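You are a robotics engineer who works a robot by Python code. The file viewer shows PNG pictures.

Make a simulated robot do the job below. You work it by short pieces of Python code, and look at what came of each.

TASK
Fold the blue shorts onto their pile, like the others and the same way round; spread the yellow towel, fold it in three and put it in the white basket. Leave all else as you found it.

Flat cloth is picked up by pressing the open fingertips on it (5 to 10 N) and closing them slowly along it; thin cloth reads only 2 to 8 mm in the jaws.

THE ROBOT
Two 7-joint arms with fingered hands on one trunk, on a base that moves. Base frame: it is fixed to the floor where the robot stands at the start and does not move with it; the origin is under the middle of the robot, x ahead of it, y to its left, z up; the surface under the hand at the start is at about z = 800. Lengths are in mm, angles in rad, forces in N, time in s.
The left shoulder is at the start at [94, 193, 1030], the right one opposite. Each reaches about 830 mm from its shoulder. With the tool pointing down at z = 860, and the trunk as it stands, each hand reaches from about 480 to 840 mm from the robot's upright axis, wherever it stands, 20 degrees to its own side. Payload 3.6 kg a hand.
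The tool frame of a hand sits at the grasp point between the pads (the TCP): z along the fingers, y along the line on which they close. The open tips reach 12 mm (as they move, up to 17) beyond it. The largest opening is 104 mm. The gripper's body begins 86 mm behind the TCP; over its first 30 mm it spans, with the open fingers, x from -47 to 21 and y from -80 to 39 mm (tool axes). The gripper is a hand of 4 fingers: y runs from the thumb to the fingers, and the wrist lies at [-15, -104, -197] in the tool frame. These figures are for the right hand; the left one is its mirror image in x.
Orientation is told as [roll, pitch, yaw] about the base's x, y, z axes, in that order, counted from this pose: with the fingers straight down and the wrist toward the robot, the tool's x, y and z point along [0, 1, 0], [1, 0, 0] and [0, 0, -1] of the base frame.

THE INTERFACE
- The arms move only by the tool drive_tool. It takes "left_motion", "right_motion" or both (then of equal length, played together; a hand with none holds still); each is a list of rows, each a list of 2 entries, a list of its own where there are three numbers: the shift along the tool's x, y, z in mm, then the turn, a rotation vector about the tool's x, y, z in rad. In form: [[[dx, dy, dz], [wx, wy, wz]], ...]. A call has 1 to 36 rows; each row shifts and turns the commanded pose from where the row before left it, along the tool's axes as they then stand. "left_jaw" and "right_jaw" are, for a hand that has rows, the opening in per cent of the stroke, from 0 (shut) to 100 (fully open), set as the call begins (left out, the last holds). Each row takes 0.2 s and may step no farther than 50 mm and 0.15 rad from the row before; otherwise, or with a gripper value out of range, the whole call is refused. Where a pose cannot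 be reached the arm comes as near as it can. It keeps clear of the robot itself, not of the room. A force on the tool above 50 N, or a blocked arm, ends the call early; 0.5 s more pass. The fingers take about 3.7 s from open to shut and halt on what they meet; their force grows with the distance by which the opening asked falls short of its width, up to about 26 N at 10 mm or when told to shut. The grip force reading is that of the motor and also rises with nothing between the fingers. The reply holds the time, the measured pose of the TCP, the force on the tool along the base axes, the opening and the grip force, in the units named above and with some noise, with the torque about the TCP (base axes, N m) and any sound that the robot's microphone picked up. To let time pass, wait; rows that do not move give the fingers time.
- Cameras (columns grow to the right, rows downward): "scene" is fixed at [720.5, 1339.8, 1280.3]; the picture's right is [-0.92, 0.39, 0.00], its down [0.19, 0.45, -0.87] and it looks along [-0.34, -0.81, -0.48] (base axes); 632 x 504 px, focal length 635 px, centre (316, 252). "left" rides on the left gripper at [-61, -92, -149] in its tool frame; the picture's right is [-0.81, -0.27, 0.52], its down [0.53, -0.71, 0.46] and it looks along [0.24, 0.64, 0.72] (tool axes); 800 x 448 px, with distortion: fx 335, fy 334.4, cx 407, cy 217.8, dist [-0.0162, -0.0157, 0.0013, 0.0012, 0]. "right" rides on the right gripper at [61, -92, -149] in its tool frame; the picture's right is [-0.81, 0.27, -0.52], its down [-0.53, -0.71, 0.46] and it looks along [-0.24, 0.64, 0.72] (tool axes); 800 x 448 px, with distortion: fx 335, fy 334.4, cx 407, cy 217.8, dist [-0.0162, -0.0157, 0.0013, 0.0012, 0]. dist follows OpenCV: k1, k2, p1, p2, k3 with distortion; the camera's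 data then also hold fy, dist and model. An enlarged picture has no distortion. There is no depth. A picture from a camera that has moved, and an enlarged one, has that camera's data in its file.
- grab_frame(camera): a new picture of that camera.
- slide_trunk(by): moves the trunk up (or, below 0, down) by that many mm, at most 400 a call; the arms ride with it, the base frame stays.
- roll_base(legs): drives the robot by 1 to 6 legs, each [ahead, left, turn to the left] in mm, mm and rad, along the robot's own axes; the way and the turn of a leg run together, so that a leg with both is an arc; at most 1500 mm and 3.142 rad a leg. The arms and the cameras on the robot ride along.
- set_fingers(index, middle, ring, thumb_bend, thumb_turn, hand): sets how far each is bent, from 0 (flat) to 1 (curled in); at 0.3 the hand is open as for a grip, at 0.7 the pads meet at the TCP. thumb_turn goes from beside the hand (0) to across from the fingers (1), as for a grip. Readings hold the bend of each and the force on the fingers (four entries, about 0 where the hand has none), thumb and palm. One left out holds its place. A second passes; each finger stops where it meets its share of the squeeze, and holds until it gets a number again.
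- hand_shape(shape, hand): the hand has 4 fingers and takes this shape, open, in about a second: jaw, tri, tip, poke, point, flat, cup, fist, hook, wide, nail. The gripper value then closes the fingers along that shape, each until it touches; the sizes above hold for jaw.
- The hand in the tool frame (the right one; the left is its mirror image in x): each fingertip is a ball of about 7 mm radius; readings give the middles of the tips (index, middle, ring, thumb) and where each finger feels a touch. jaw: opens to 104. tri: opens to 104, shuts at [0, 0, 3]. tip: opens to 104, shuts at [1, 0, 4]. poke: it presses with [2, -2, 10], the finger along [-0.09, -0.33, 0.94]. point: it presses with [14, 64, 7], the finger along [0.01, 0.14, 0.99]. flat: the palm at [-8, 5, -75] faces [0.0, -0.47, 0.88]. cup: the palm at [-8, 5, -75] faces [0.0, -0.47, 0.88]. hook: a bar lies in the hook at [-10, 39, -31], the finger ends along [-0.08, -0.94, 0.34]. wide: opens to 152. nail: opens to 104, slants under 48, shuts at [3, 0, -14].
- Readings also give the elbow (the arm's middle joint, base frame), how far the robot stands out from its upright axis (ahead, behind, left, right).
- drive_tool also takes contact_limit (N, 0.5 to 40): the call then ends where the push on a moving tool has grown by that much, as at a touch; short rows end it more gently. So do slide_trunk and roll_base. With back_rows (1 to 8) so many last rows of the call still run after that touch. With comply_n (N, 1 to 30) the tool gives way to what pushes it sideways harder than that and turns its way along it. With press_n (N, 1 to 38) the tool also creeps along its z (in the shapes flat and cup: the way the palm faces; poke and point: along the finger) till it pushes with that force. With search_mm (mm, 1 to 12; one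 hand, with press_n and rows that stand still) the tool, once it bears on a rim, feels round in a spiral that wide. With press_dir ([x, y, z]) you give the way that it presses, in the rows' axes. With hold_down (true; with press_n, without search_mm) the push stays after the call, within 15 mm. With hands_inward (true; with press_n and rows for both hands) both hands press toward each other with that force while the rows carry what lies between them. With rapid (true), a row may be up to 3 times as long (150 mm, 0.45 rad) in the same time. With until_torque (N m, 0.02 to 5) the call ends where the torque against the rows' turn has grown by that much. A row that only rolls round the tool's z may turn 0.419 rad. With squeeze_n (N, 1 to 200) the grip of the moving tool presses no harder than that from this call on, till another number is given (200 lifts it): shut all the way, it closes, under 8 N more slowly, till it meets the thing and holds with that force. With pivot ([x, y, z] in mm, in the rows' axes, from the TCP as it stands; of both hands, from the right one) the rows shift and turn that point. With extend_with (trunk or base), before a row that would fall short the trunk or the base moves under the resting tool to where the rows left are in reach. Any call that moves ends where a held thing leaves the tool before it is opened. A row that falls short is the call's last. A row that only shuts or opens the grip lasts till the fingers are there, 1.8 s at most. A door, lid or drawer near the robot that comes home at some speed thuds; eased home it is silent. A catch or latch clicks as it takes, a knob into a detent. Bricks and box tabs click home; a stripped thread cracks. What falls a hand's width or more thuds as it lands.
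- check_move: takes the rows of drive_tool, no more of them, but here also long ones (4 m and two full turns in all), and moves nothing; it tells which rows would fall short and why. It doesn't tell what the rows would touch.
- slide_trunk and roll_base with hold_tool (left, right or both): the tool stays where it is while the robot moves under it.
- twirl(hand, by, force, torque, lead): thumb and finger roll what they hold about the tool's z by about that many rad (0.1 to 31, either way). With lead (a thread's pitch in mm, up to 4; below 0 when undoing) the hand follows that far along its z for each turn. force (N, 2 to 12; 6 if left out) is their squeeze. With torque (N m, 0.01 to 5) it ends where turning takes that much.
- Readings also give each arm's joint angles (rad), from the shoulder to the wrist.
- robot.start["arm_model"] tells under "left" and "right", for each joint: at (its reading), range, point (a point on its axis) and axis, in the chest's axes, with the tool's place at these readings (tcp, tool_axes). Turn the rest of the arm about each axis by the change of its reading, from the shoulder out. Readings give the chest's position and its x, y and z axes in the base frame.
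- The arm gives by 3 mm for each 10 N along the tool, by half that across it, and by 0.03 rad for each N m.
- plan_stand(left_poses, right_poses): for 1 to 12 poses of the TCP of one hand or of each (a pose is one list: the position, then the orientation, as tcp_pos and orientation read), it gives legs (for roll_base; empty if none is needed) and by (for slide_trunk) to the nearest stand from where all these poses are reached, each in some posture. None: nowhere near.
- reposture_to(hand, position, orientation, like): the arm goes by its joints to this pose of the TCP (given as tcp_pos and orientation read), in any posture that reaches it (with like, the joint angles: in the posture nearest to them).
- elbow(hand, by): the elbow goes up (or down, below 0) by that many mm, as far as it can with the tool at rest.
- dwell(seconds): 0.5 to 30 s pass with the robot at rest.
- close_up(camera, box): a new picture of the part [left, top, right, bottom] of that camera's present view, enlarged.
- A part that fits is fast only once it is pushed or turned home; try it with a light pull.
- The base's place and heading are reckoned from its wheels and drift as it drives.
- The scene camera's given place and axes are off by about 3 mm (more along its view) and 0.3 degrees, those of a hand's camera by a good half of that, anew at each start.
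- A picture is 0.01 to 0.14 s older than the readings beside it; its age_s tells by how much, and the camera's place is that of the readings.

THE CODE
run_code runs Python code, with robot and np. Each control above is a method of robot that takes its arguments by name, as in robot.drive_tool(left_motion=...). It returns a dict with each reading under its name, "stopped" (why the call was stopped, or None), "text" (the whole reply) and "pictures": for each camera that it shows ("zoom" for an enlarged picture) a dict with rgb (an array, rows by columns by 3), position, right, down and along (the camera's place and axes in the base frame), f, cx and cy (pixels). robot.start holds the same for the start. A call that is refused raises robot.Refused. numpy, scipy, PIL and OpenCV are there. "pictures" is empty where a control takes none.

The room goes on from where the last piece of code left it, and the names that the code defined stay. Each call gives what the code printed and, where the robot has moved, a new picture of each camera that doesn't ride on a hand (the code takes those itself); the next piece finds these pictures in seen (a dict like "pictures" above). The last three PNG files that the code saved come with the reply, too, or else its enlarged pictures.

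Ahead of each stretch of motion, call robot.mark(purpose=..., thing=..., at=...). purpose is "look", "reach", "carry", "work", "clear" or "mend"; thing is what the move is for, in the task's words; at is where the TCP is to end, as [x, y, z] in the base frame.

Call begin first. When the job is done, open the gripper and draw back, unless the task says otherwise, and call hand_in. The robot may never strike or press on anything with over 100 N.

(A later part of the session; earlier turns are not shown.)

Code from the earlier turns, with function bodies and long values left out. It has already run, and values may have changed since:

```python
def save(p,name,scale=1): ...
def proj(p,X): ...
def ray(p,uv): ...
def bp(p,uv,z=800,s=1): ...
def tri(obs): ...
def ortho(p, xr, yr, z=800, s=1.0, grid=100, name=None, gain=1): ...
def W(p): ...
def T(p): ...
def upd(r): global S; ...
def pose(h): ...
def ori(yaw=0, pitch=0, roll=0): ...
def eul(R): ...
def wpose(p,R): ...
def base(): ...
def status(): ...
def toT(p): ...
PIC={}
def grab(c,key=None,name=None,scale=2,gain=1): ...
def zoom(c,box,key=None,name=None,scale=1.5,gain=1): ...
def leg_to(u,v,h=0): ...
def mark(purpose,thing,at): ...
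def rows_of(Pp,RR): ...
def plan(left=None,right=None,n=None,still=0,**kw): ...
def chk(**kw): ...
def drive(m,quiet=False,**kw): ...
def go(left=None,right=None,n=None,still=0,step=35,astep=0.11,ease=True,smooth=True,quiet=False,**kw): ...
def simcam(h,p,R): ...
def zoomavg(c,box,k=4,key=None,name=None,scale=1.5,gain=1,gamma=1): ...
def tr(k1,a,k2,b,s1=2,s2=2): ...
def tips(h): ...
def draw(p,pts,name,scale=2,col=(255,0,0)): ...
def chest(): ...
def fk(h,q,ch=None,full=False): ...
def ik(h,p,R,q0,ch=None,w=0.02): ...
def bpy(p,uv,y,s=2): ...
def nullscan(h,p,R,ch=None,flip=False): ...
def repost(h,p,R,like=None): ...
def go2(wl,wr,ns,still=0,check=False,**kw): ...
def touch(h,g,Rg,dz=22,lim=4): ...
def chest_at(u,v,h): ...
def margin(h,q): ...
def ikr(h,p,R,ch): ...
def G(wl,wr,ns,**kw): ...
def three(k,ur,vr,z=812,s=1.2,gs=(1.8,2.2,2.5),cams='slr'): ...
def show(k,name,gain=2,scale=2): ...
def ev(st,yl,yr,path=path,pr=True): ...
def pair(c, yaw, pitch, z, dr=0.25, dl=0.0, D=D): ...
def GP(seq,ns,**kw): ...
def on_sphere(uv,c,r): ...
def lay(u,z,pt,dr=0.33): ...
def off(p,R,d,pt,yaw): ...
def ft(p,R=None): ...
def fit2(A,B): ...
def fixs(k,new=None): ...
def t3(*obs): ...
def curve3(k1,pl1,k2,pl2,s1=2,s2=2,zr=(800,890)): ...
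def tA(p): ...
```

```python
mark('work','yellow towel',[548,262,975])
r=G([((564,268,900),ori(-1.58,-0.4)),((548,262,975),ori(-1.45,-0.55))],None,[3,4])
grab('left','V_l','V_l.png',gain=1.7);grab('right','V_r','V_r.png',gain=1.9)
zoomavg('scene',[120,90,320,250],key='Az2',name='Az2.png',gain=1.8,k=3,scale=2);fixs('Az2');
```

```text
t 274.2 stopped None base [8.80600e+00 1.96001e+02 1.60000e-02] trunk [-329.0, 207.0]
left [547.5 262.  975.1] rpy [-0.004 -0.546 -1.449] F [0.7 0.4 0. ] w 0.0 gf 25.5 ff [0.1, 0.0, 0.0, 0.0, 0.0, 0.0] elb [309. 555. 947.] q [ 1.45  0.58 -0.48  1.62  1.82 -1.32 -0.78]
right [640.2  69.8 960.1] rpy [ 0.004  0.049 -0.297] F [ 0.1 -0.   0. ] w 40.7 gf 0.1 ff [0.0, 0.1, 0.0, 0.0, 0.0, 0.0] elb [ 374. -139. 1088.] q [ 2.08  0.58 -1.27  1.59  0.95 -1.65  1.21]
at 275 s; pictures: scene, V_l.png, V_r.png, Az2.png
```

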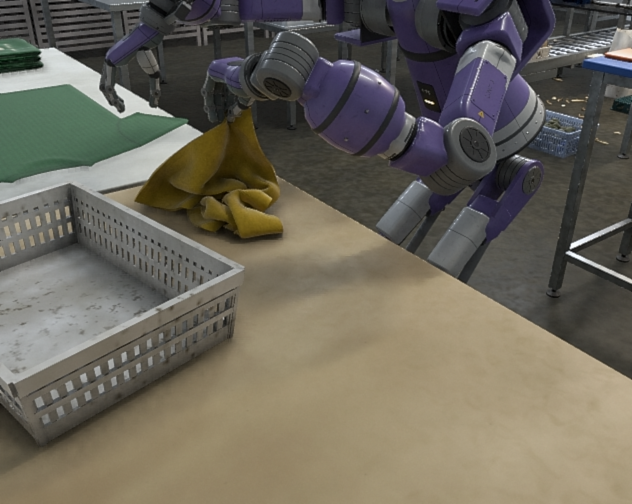

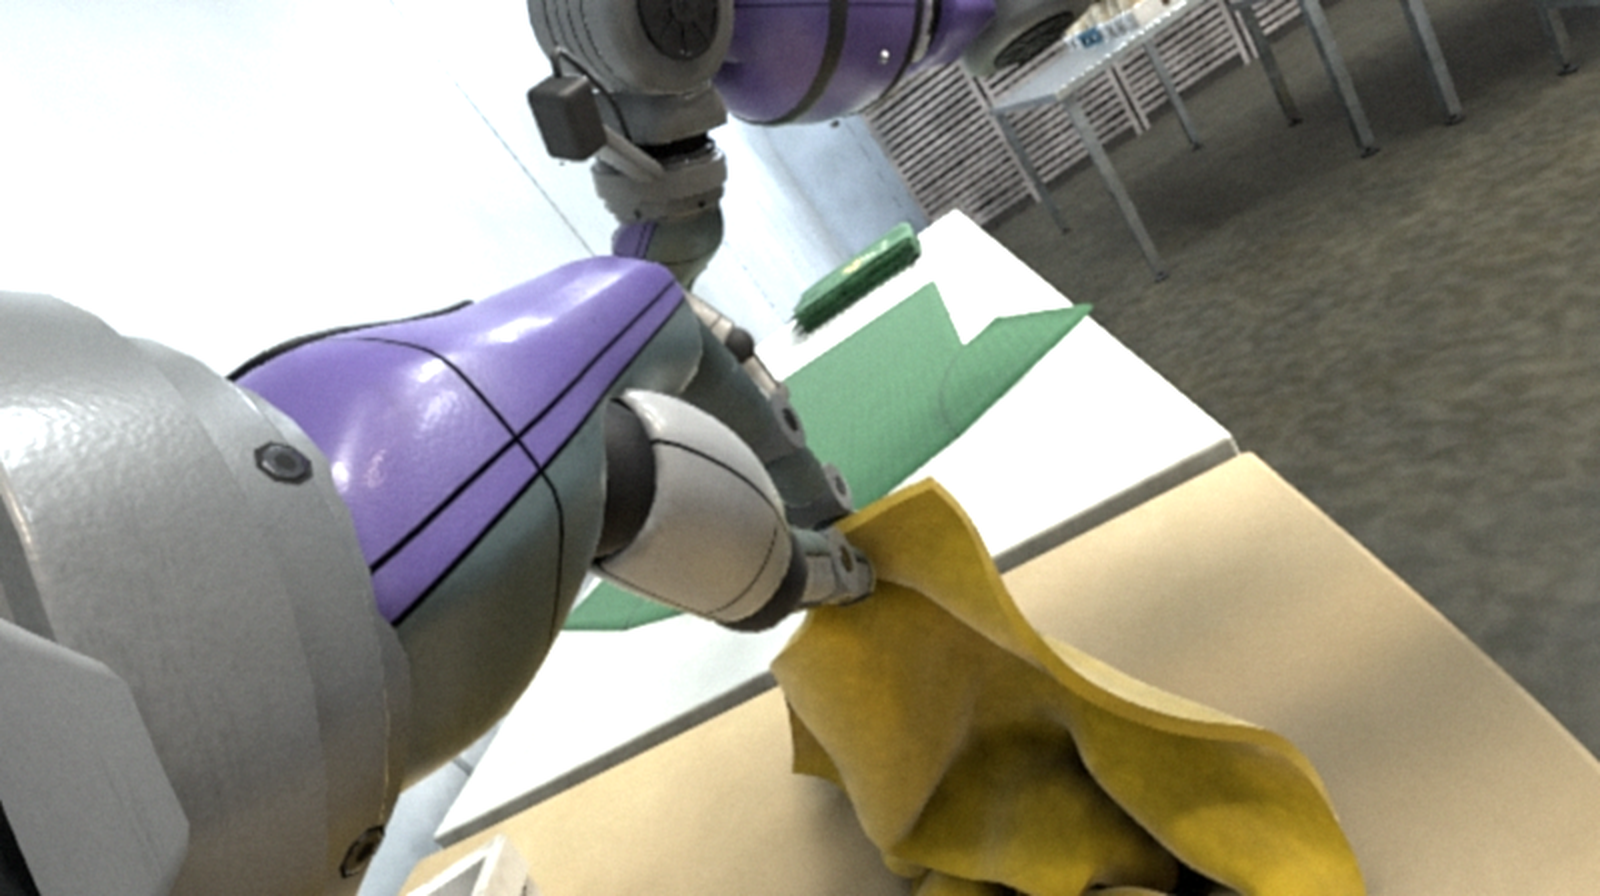

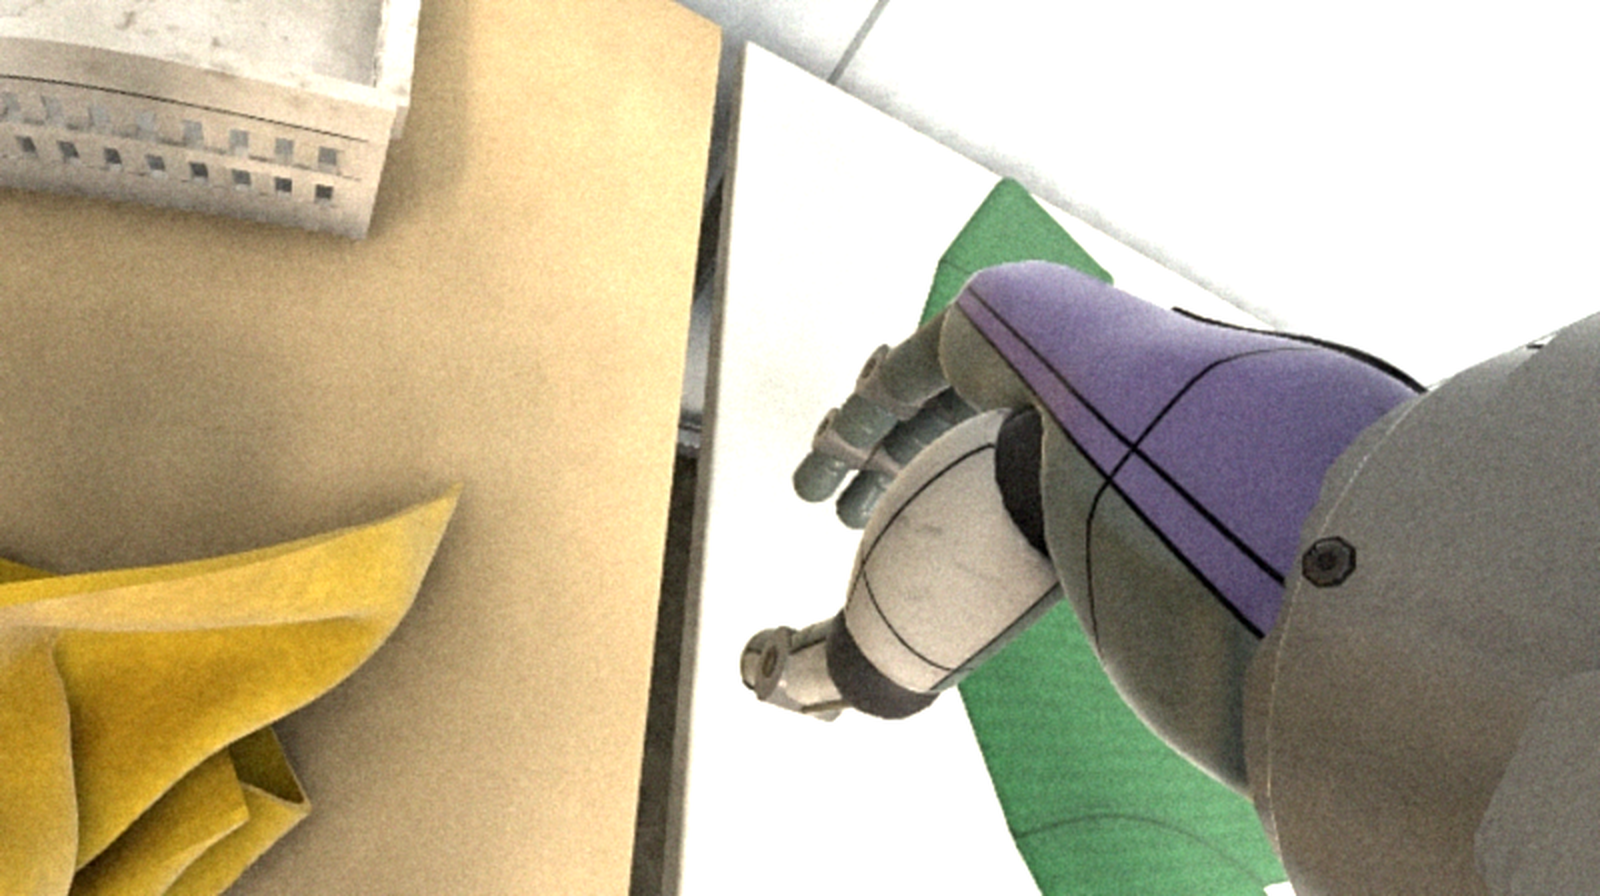

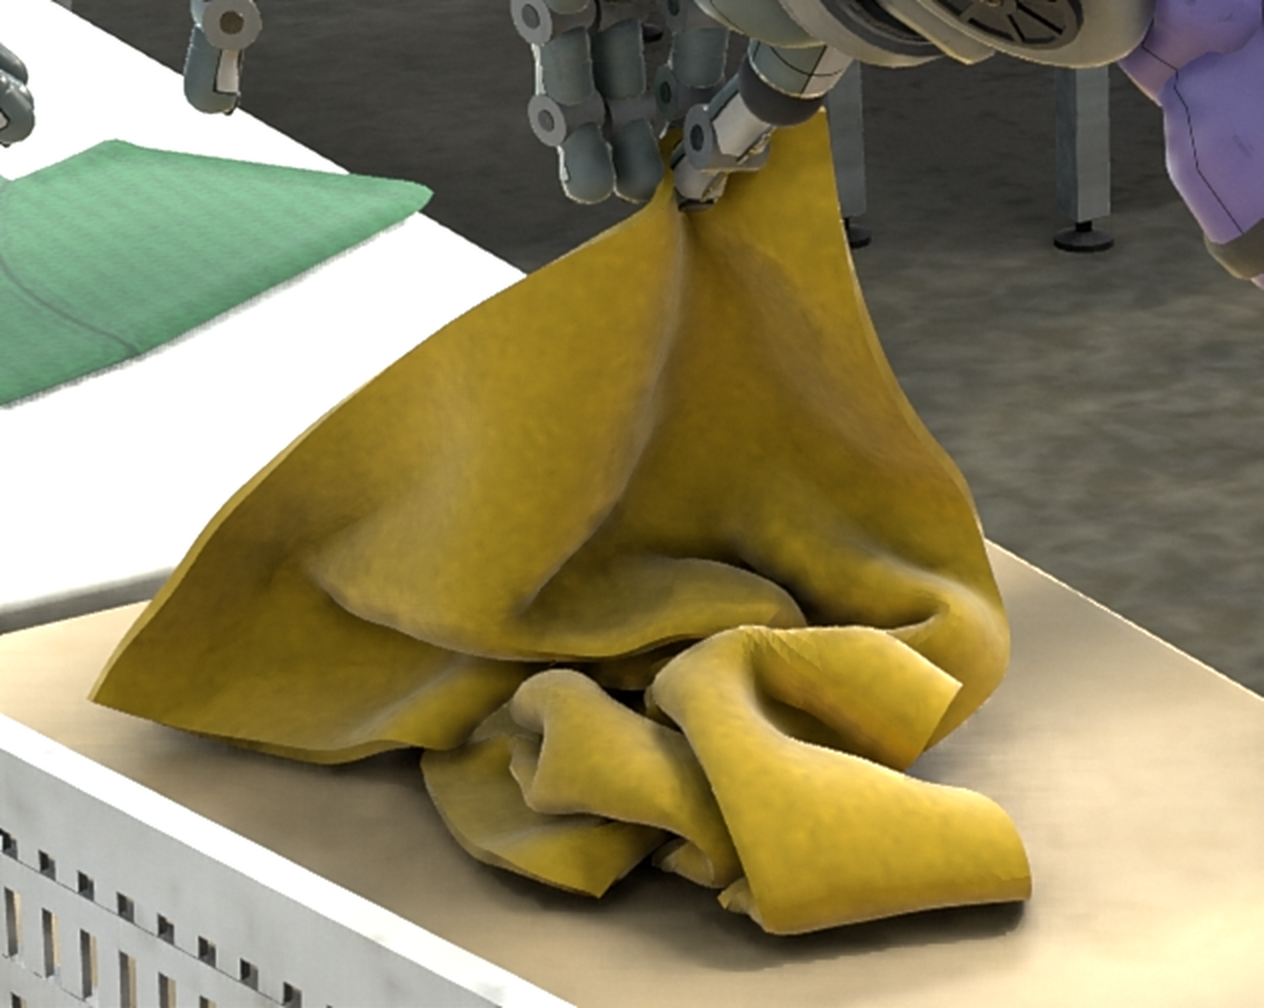

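```python
print('B',t3(('V_r',(461,483),2),('V_l',(793,772),2),('Az2',(90,699),2)))
se=[(90,699),(130,635),(180,565),(230,500),(300,435),(380,372),(470,308),(560,255),(660,195)]
le=[(90,699),(150,720),(220,740),(290,757),(340,760),(400,745)]
curve3('V_r',[(440,492),(400,512),(350,527),(280,542),(200,558),(100,570),(10,582)],'Az2',se,zr=(800,960))
print('long edge',[np.round(bp(PIC['Az2'],uv,803,2)).tolist() for uv in le])
zoomavg('right',[100,220,280,380],key='Bz',name='Bz.png',gain=2.0,k=6,scale=2)
zoomavg('left',[360,290,520,440],key='Bzl',name='Bzl.png',gain=2.4,k=6,scale=2)
```

```text
B ([696.0, 161.0, 815.0], [1.5, 1.8, 2.0])
[686. 166. 828.] 0.8; [664. 174. 856.] 1.0; [649. 184. 876.] 0.7; [636. 196. 892.] 0.9; [624. 208. 906.] 1.0; [615. 222. 918.] 1.3; [606. 232. 928.] 0.8; 
long edge [[687.0, 136.0, 803.0], [678.0, 160.0, 803.0], [666.0, 184.0, 803.0], [654.0, 205.0, 803.0], [643.0, 215.0, 803.0], [625.0, 215.0, 803.0]]
at 275 s; pictures: Bz.png, Bzl.png
```

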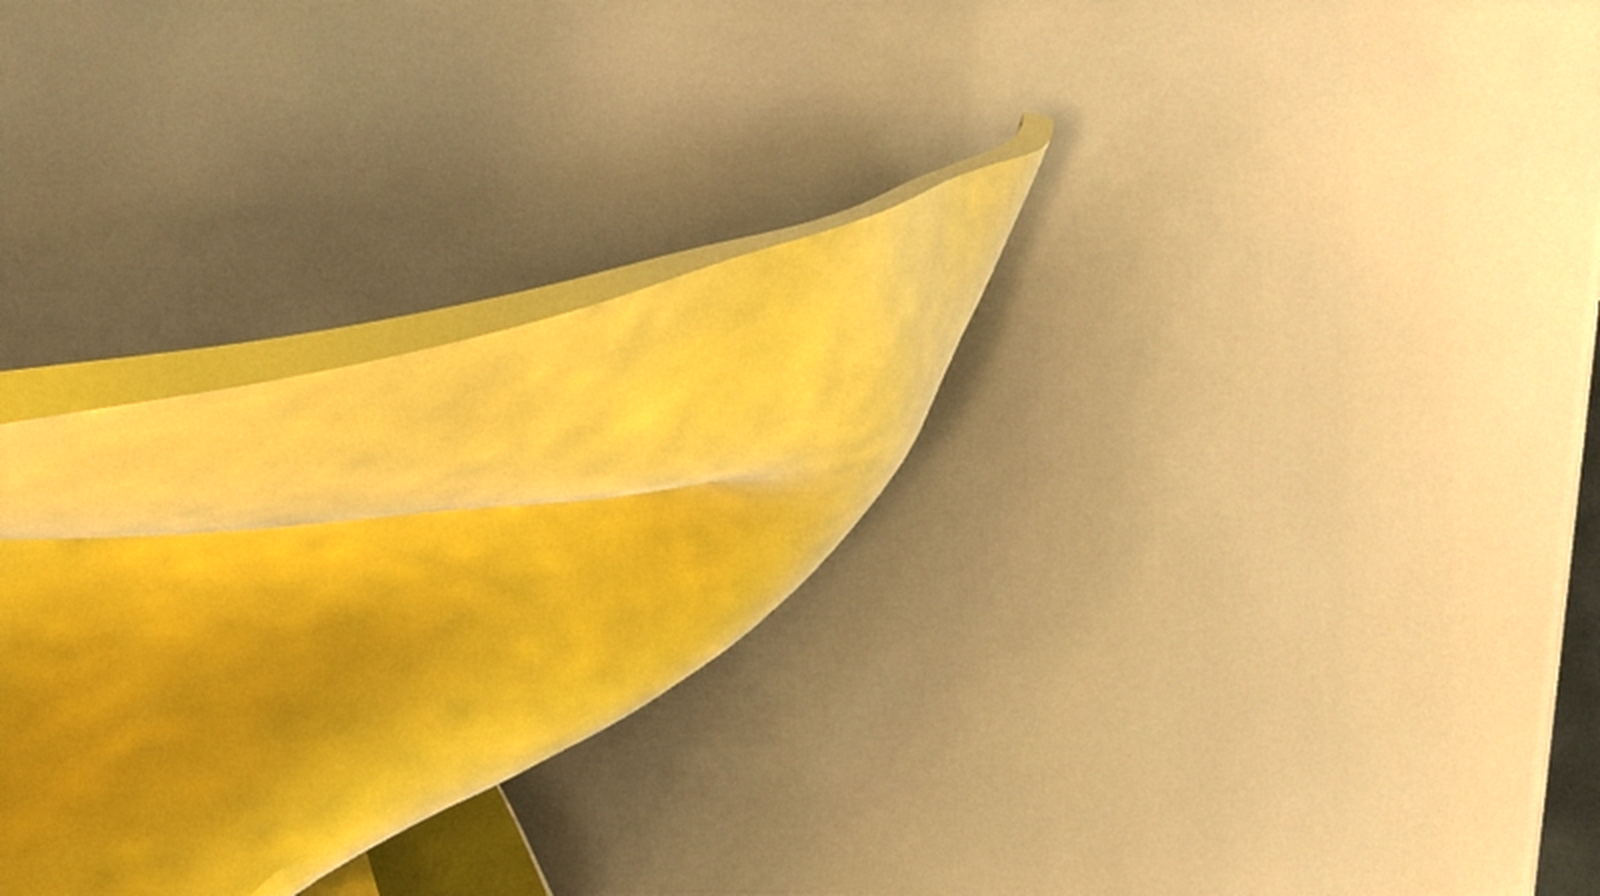

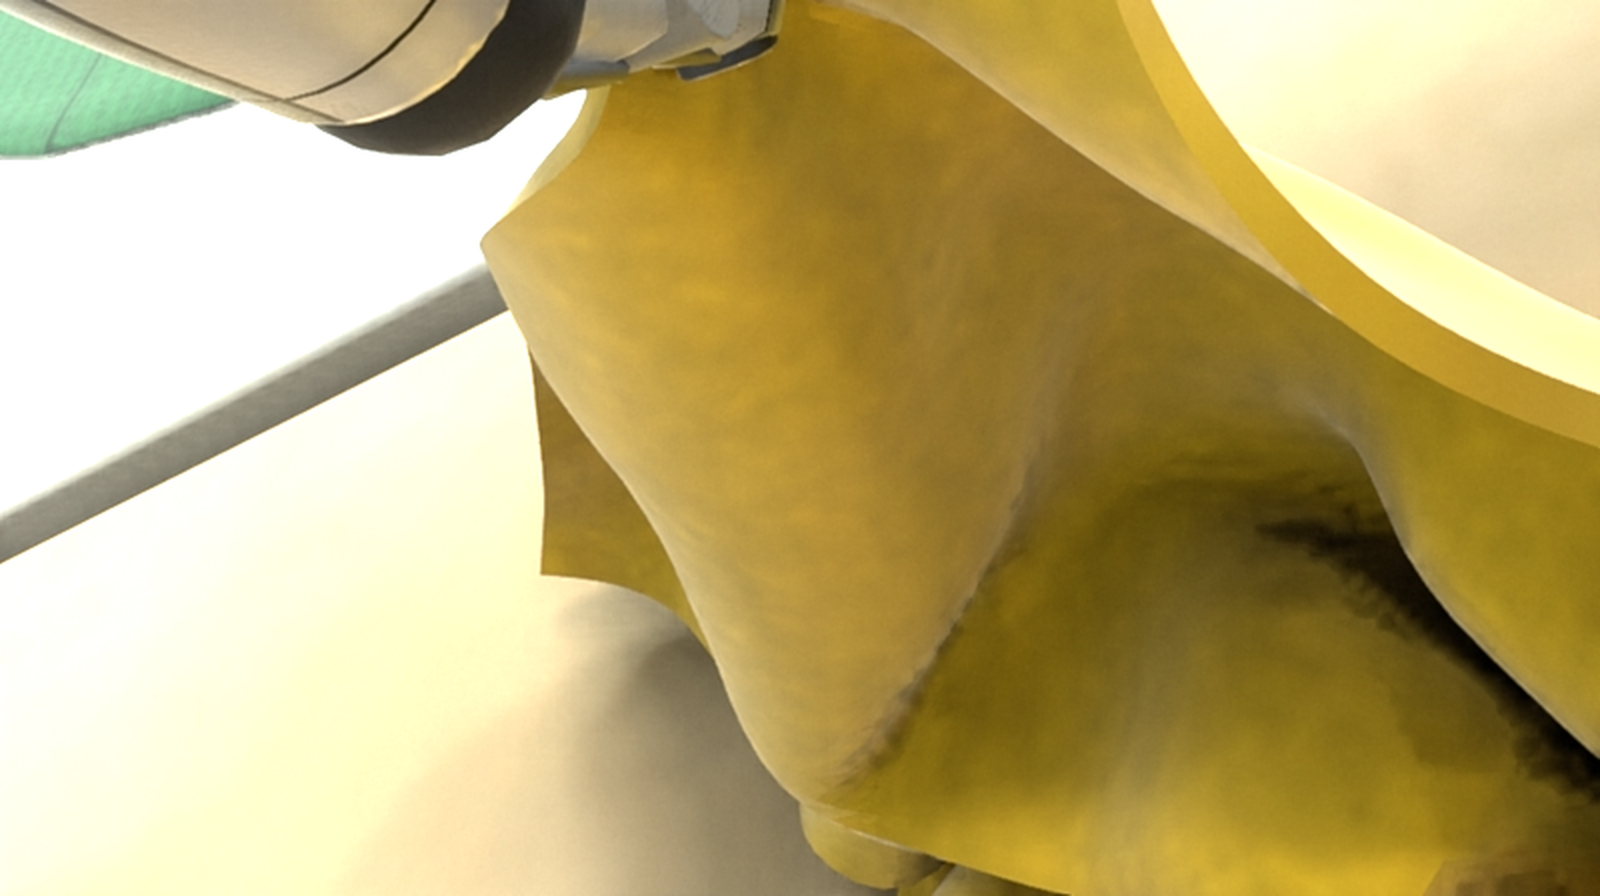

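```python
RB=ori(0.95,-0.1,0.15);gB=np.array([671,166,832.])
mark('reach','yellow towel',gB)
r=G(None,[((675,130,925),ori(0.5,-0.05,0.05)),(gB+[10,-2,45],RB),(gB,RB)],[6,4,3],right_jaw=42)
print(np.round(tips('right')))
grab('right','V_r','V_r.png',gain=1.9)
zoomavg('scene',[100,130,220,226],key='Az2',name='Az2.png',gain=2.0,k=3,scale=2);fixs('Az2');
```

```text
t 278.2 stopped None base [8.80600e+00 1.96001e+02 1.60000e-02] trunk [-329.0, 207.0]
left [547.4 261.6 975.1] rpy [-0.004 -0.546 -1.449] F [0.7 0.3 0. ] w 0.0 gf 26.2 ff [0.1, 0.1, 0.1, 0.0, 0.1, 0.0] elb [309. 555. 946.] q [ 1.45  0.58 -0.48  1.62  1.82 -1.32 -0.78]
right [671.  165.4 831.3] rpy [ 0.152 -0.094  0.945] F [ 0.1 -0.2  0. ] w 42.2 gf 0.0 ff [0.1, 0.1, 0.1, 0.1, 0.0, 0.0] elb [ 378.  -92. 1004.] q [ 1.78  0.41 -1.13  1.05  1.58 -1.02 -0.45]
[[683. 193. 831.]
 [696. 183. 828.]
 [710. 174. 830.]
 [654. 143. 826.]]
at 278 s; pictures: scene, V_r.png, Az2.png
```

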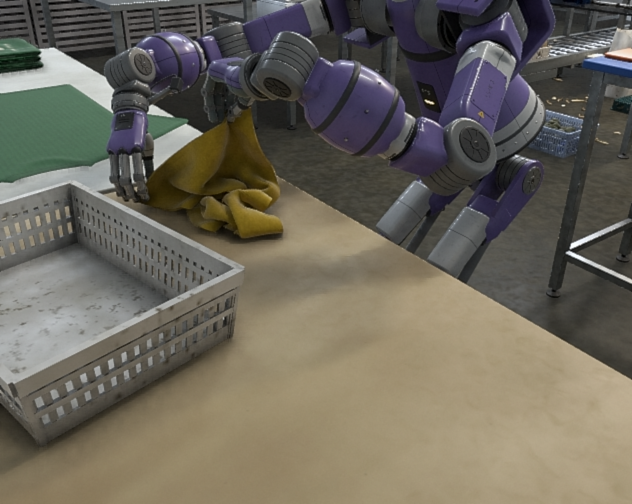

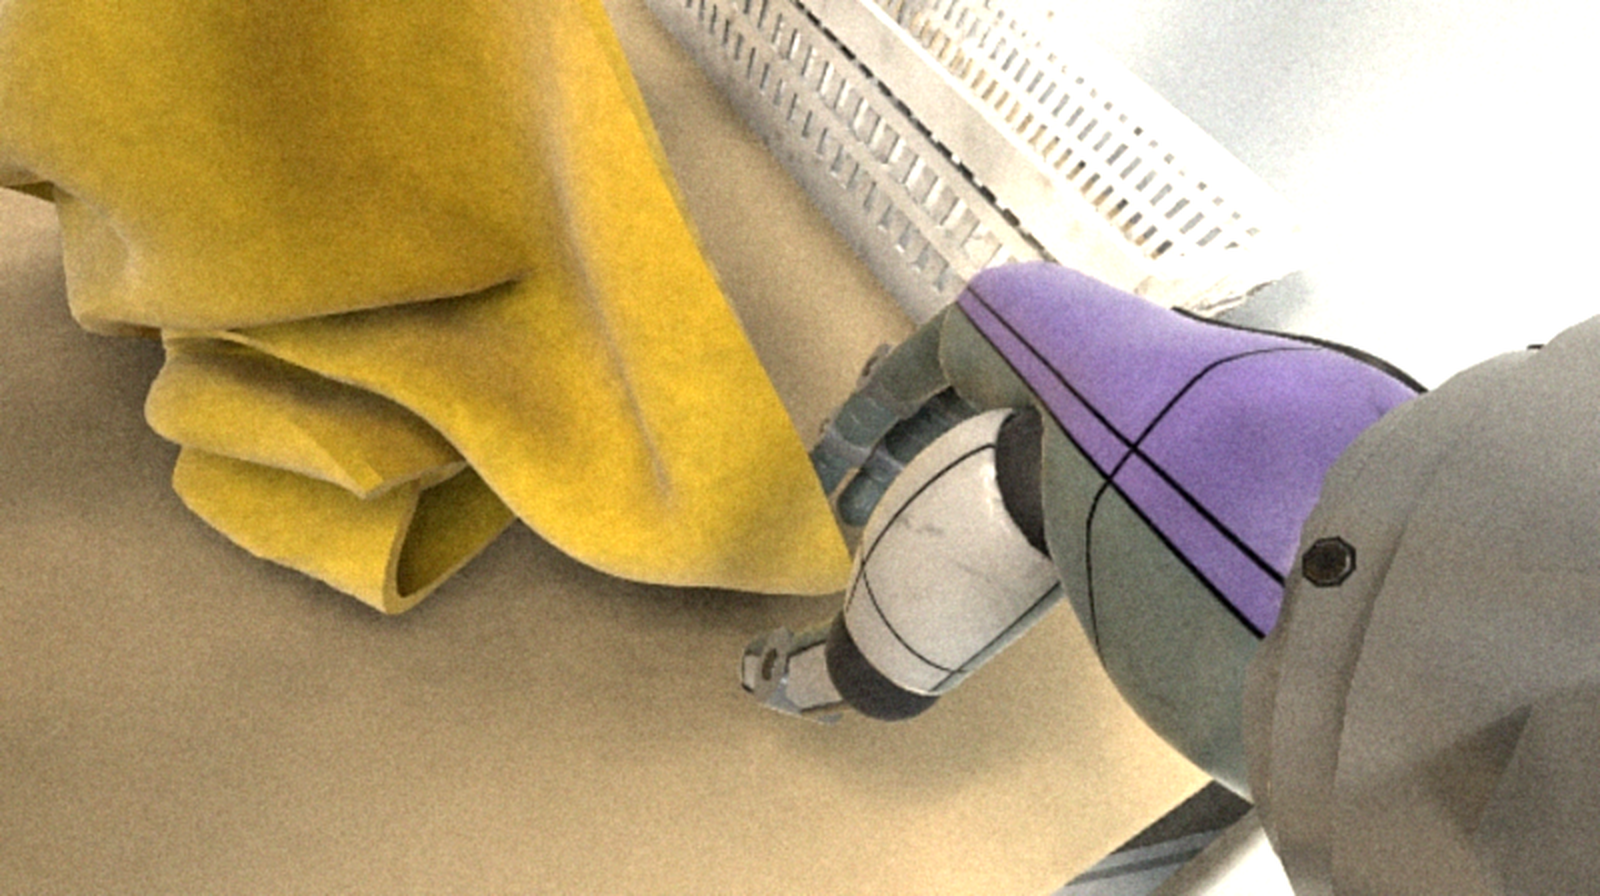

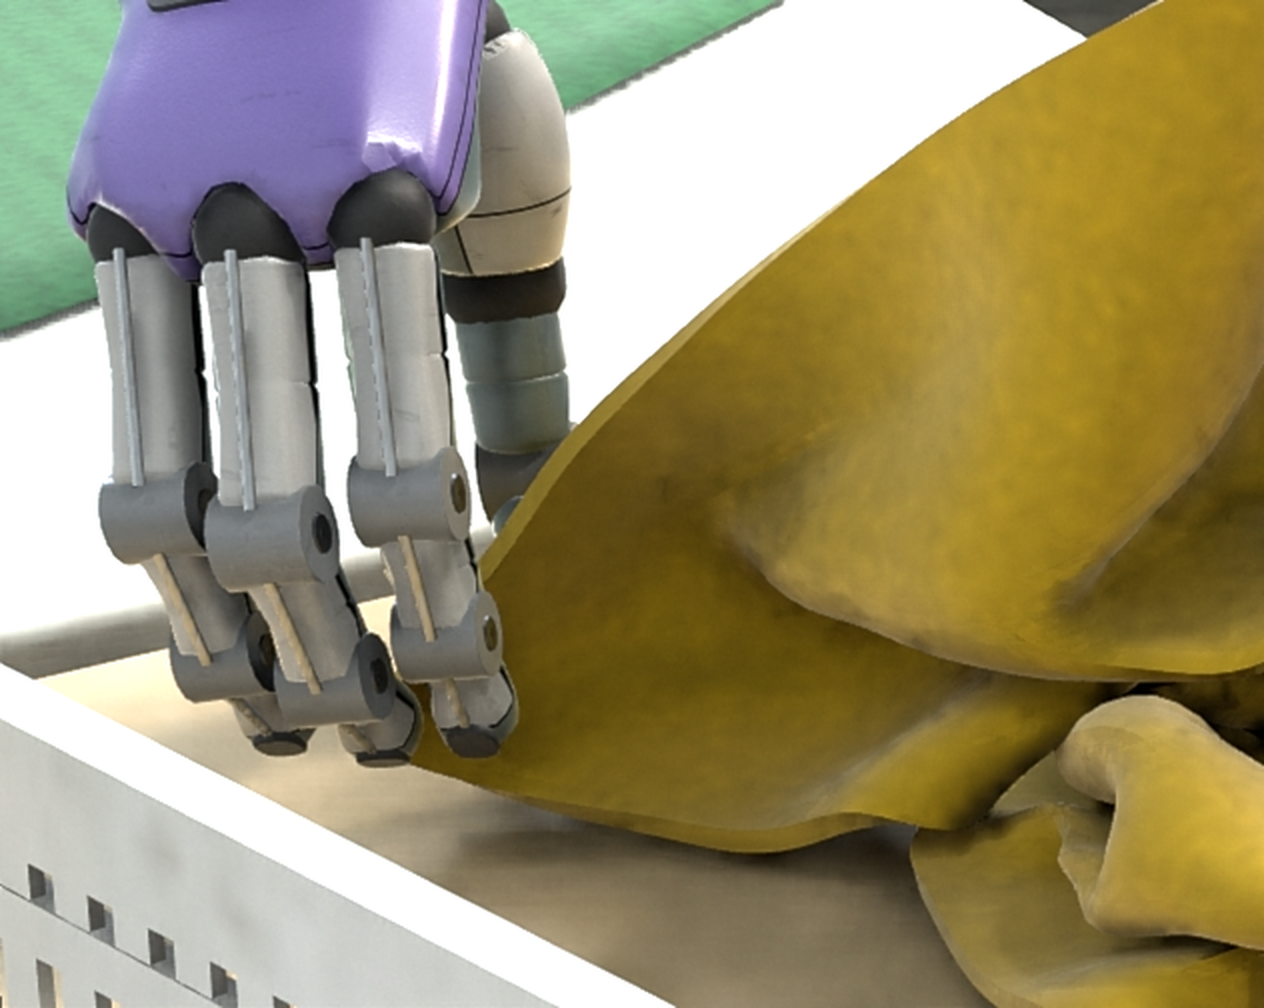

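```python
p,R=pose('right')
r=G(None,[(p+[-4,2,-3],R)],[2],still=3,right_jaw=0)
print(np.round(tips('right')))
grab('right','V_r','V_r.png',gain=1.9)
zoomavg('scene',[100,130,220,226],key='Az2',name='Az2.png',gain=2.0,k=2,scale=2);
```

```text
t 279.6 stopped None base [8.80600e+00 1.96001e+02 1.60000e-02] trunk [-329.0, 207.0]
left [547.4 261.6 975.1] rpy [-0.004 -0.546 -1.449] F [0.7 0.3 0. ] w 0.0 gf 26.3 ff [0.0, 0.0, 0.1, 0.0, 0.0, 0.0] elb [309. 555. 946.] q [ 1.45  0.58 -0.48  1.62  1.82 -1.32 -0.78]
right [667.6 167.6 828.2] rpy [ 0.152 -0.094  0.945] F [-0.  -0.1  0. ] w 0.4 gf 0.0 ff [0.1, 0.0, 0.0, 0.0, 0.0, 0.0] elb [ 377.  -93. 1002.] q [ 1.78  0.42 -1.14  1.07  1.57 -1.01 -0.43]
[[666. 176. 824.]
 [680. 168. 822.]
 [696. 160. 825.]
 [660. 159. 825.]]
at 280 s; pictures: scene, V_r.png, Az2.png
```

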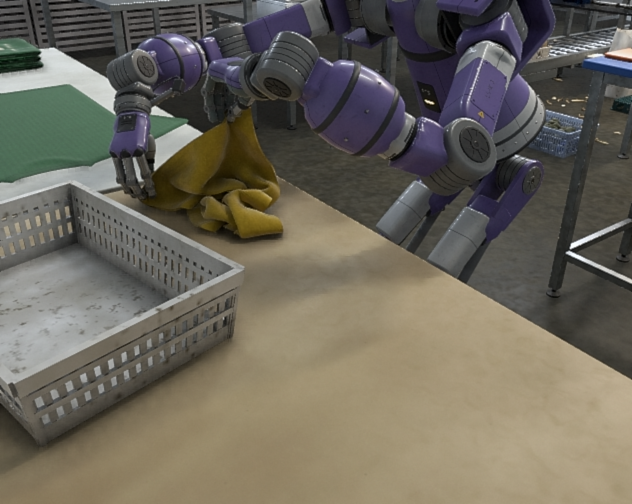

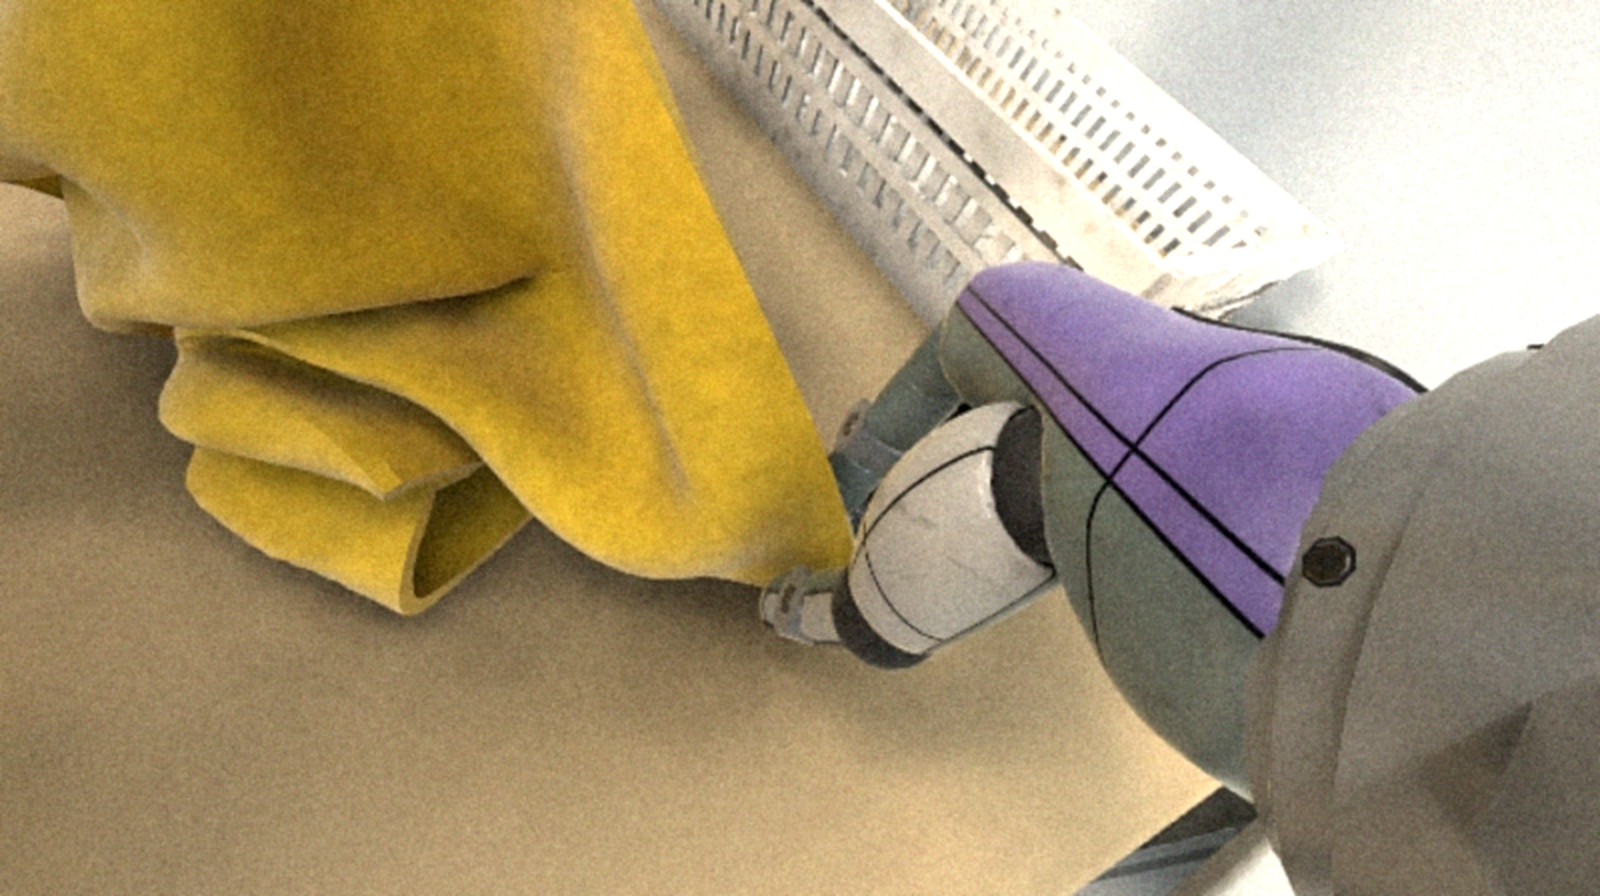

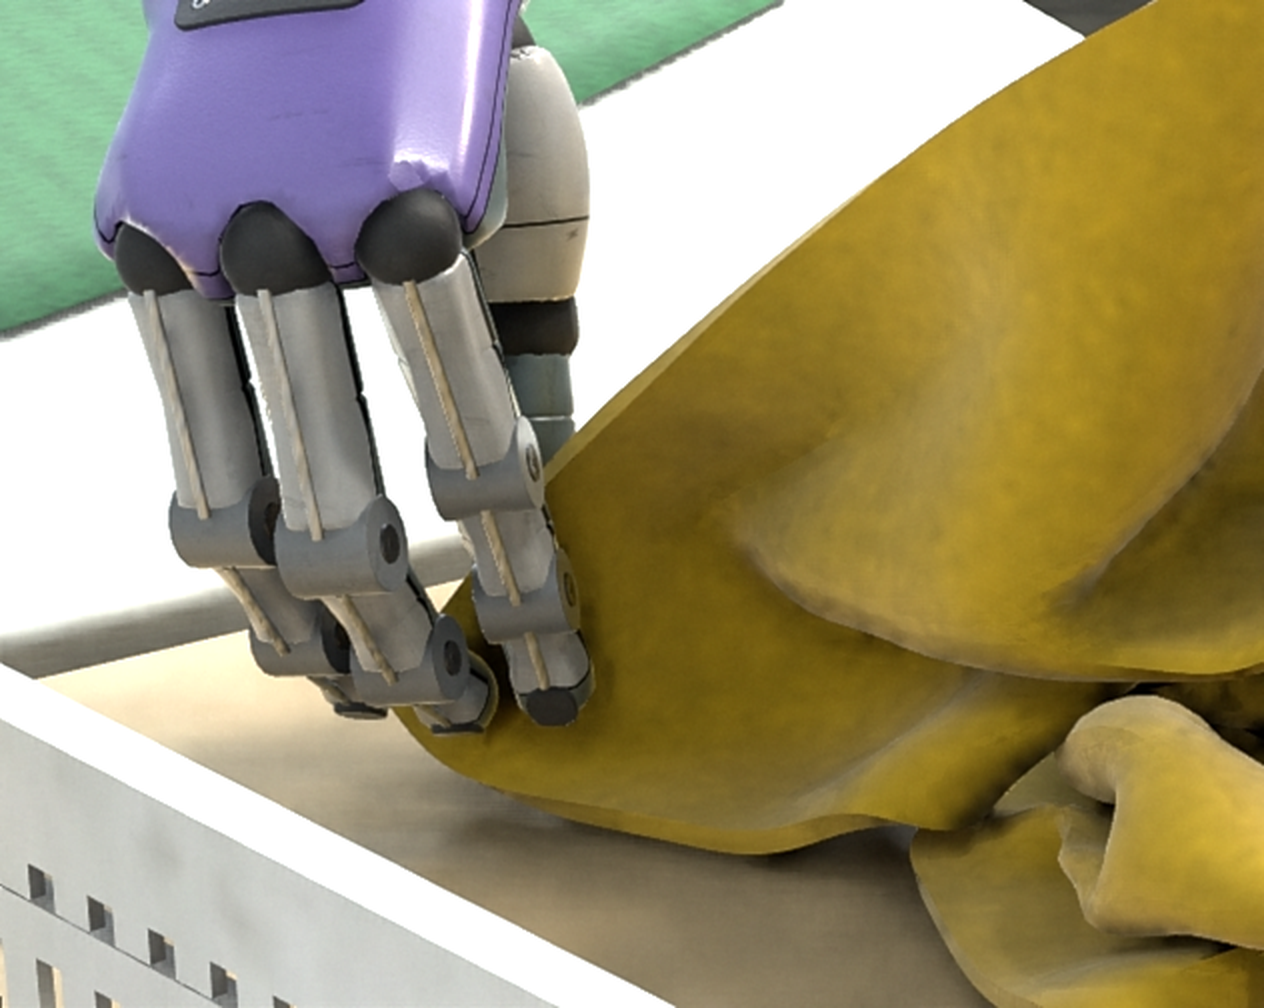

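```python
wl=[((550,275,990),ori(-1.42,-0.56)),((552,300,1050),ori(-1.35,-0.58)),((560,335,1190),ori(-1.2,-0.65))]
wr=[((650,150,875),ori(0.85,-0.15,0.1)),((610,120,1000),ori(0.55,-0.3,0.0)),((560,120,1190),ori(0.3,-0.45,-0.1))]
mark('work','yellow towel',wr[-1][0])
r=G(wl,wr,[4,5,7],still=2)
grab('left','V_l','V_l.png',gain=1.7);grab('right','V_r','V_r.png',gain=1.9)
zoomavg('scene',[60,0,380,256],key='Az2',name='Az2.png',gain=1.9,k=2,scale=2);
```

```text
t 284.1 stopped None base [8.80600e+00 1.96001e+02 1.60000e-02] trunk [-329.0, 207.0]
left [ 559.6  334.5 1191.2] rpy [-0.002 -0.649 -1.201] F [ 0.2 -3.6  0.1] w 0.0 gf 26.2 ff [0.0, 0.0, 0.0, 0.1, 0.1, 0.0] elb [ 335.  580. 1054.] q [ 1.86  0.67 -0.36  1.53  1.84 -1.4  -0.4 ]
right [ 557.9  120.8 1190.7] rpy [-0.105 -0.454  0.303] F [-0.   3.6 -0.8] w 0.0 gf 25.6 ff [0.0, 0.1, 0.0, 0.0, 0.0, 0.0] elb [ 348. -167. 1163.] q [ 2.34  0.67 -1.    2.    1.02 -1.61  0.88]
at 286 s; pictures: scene, V_l.png, V_r.png, Az2.png
```

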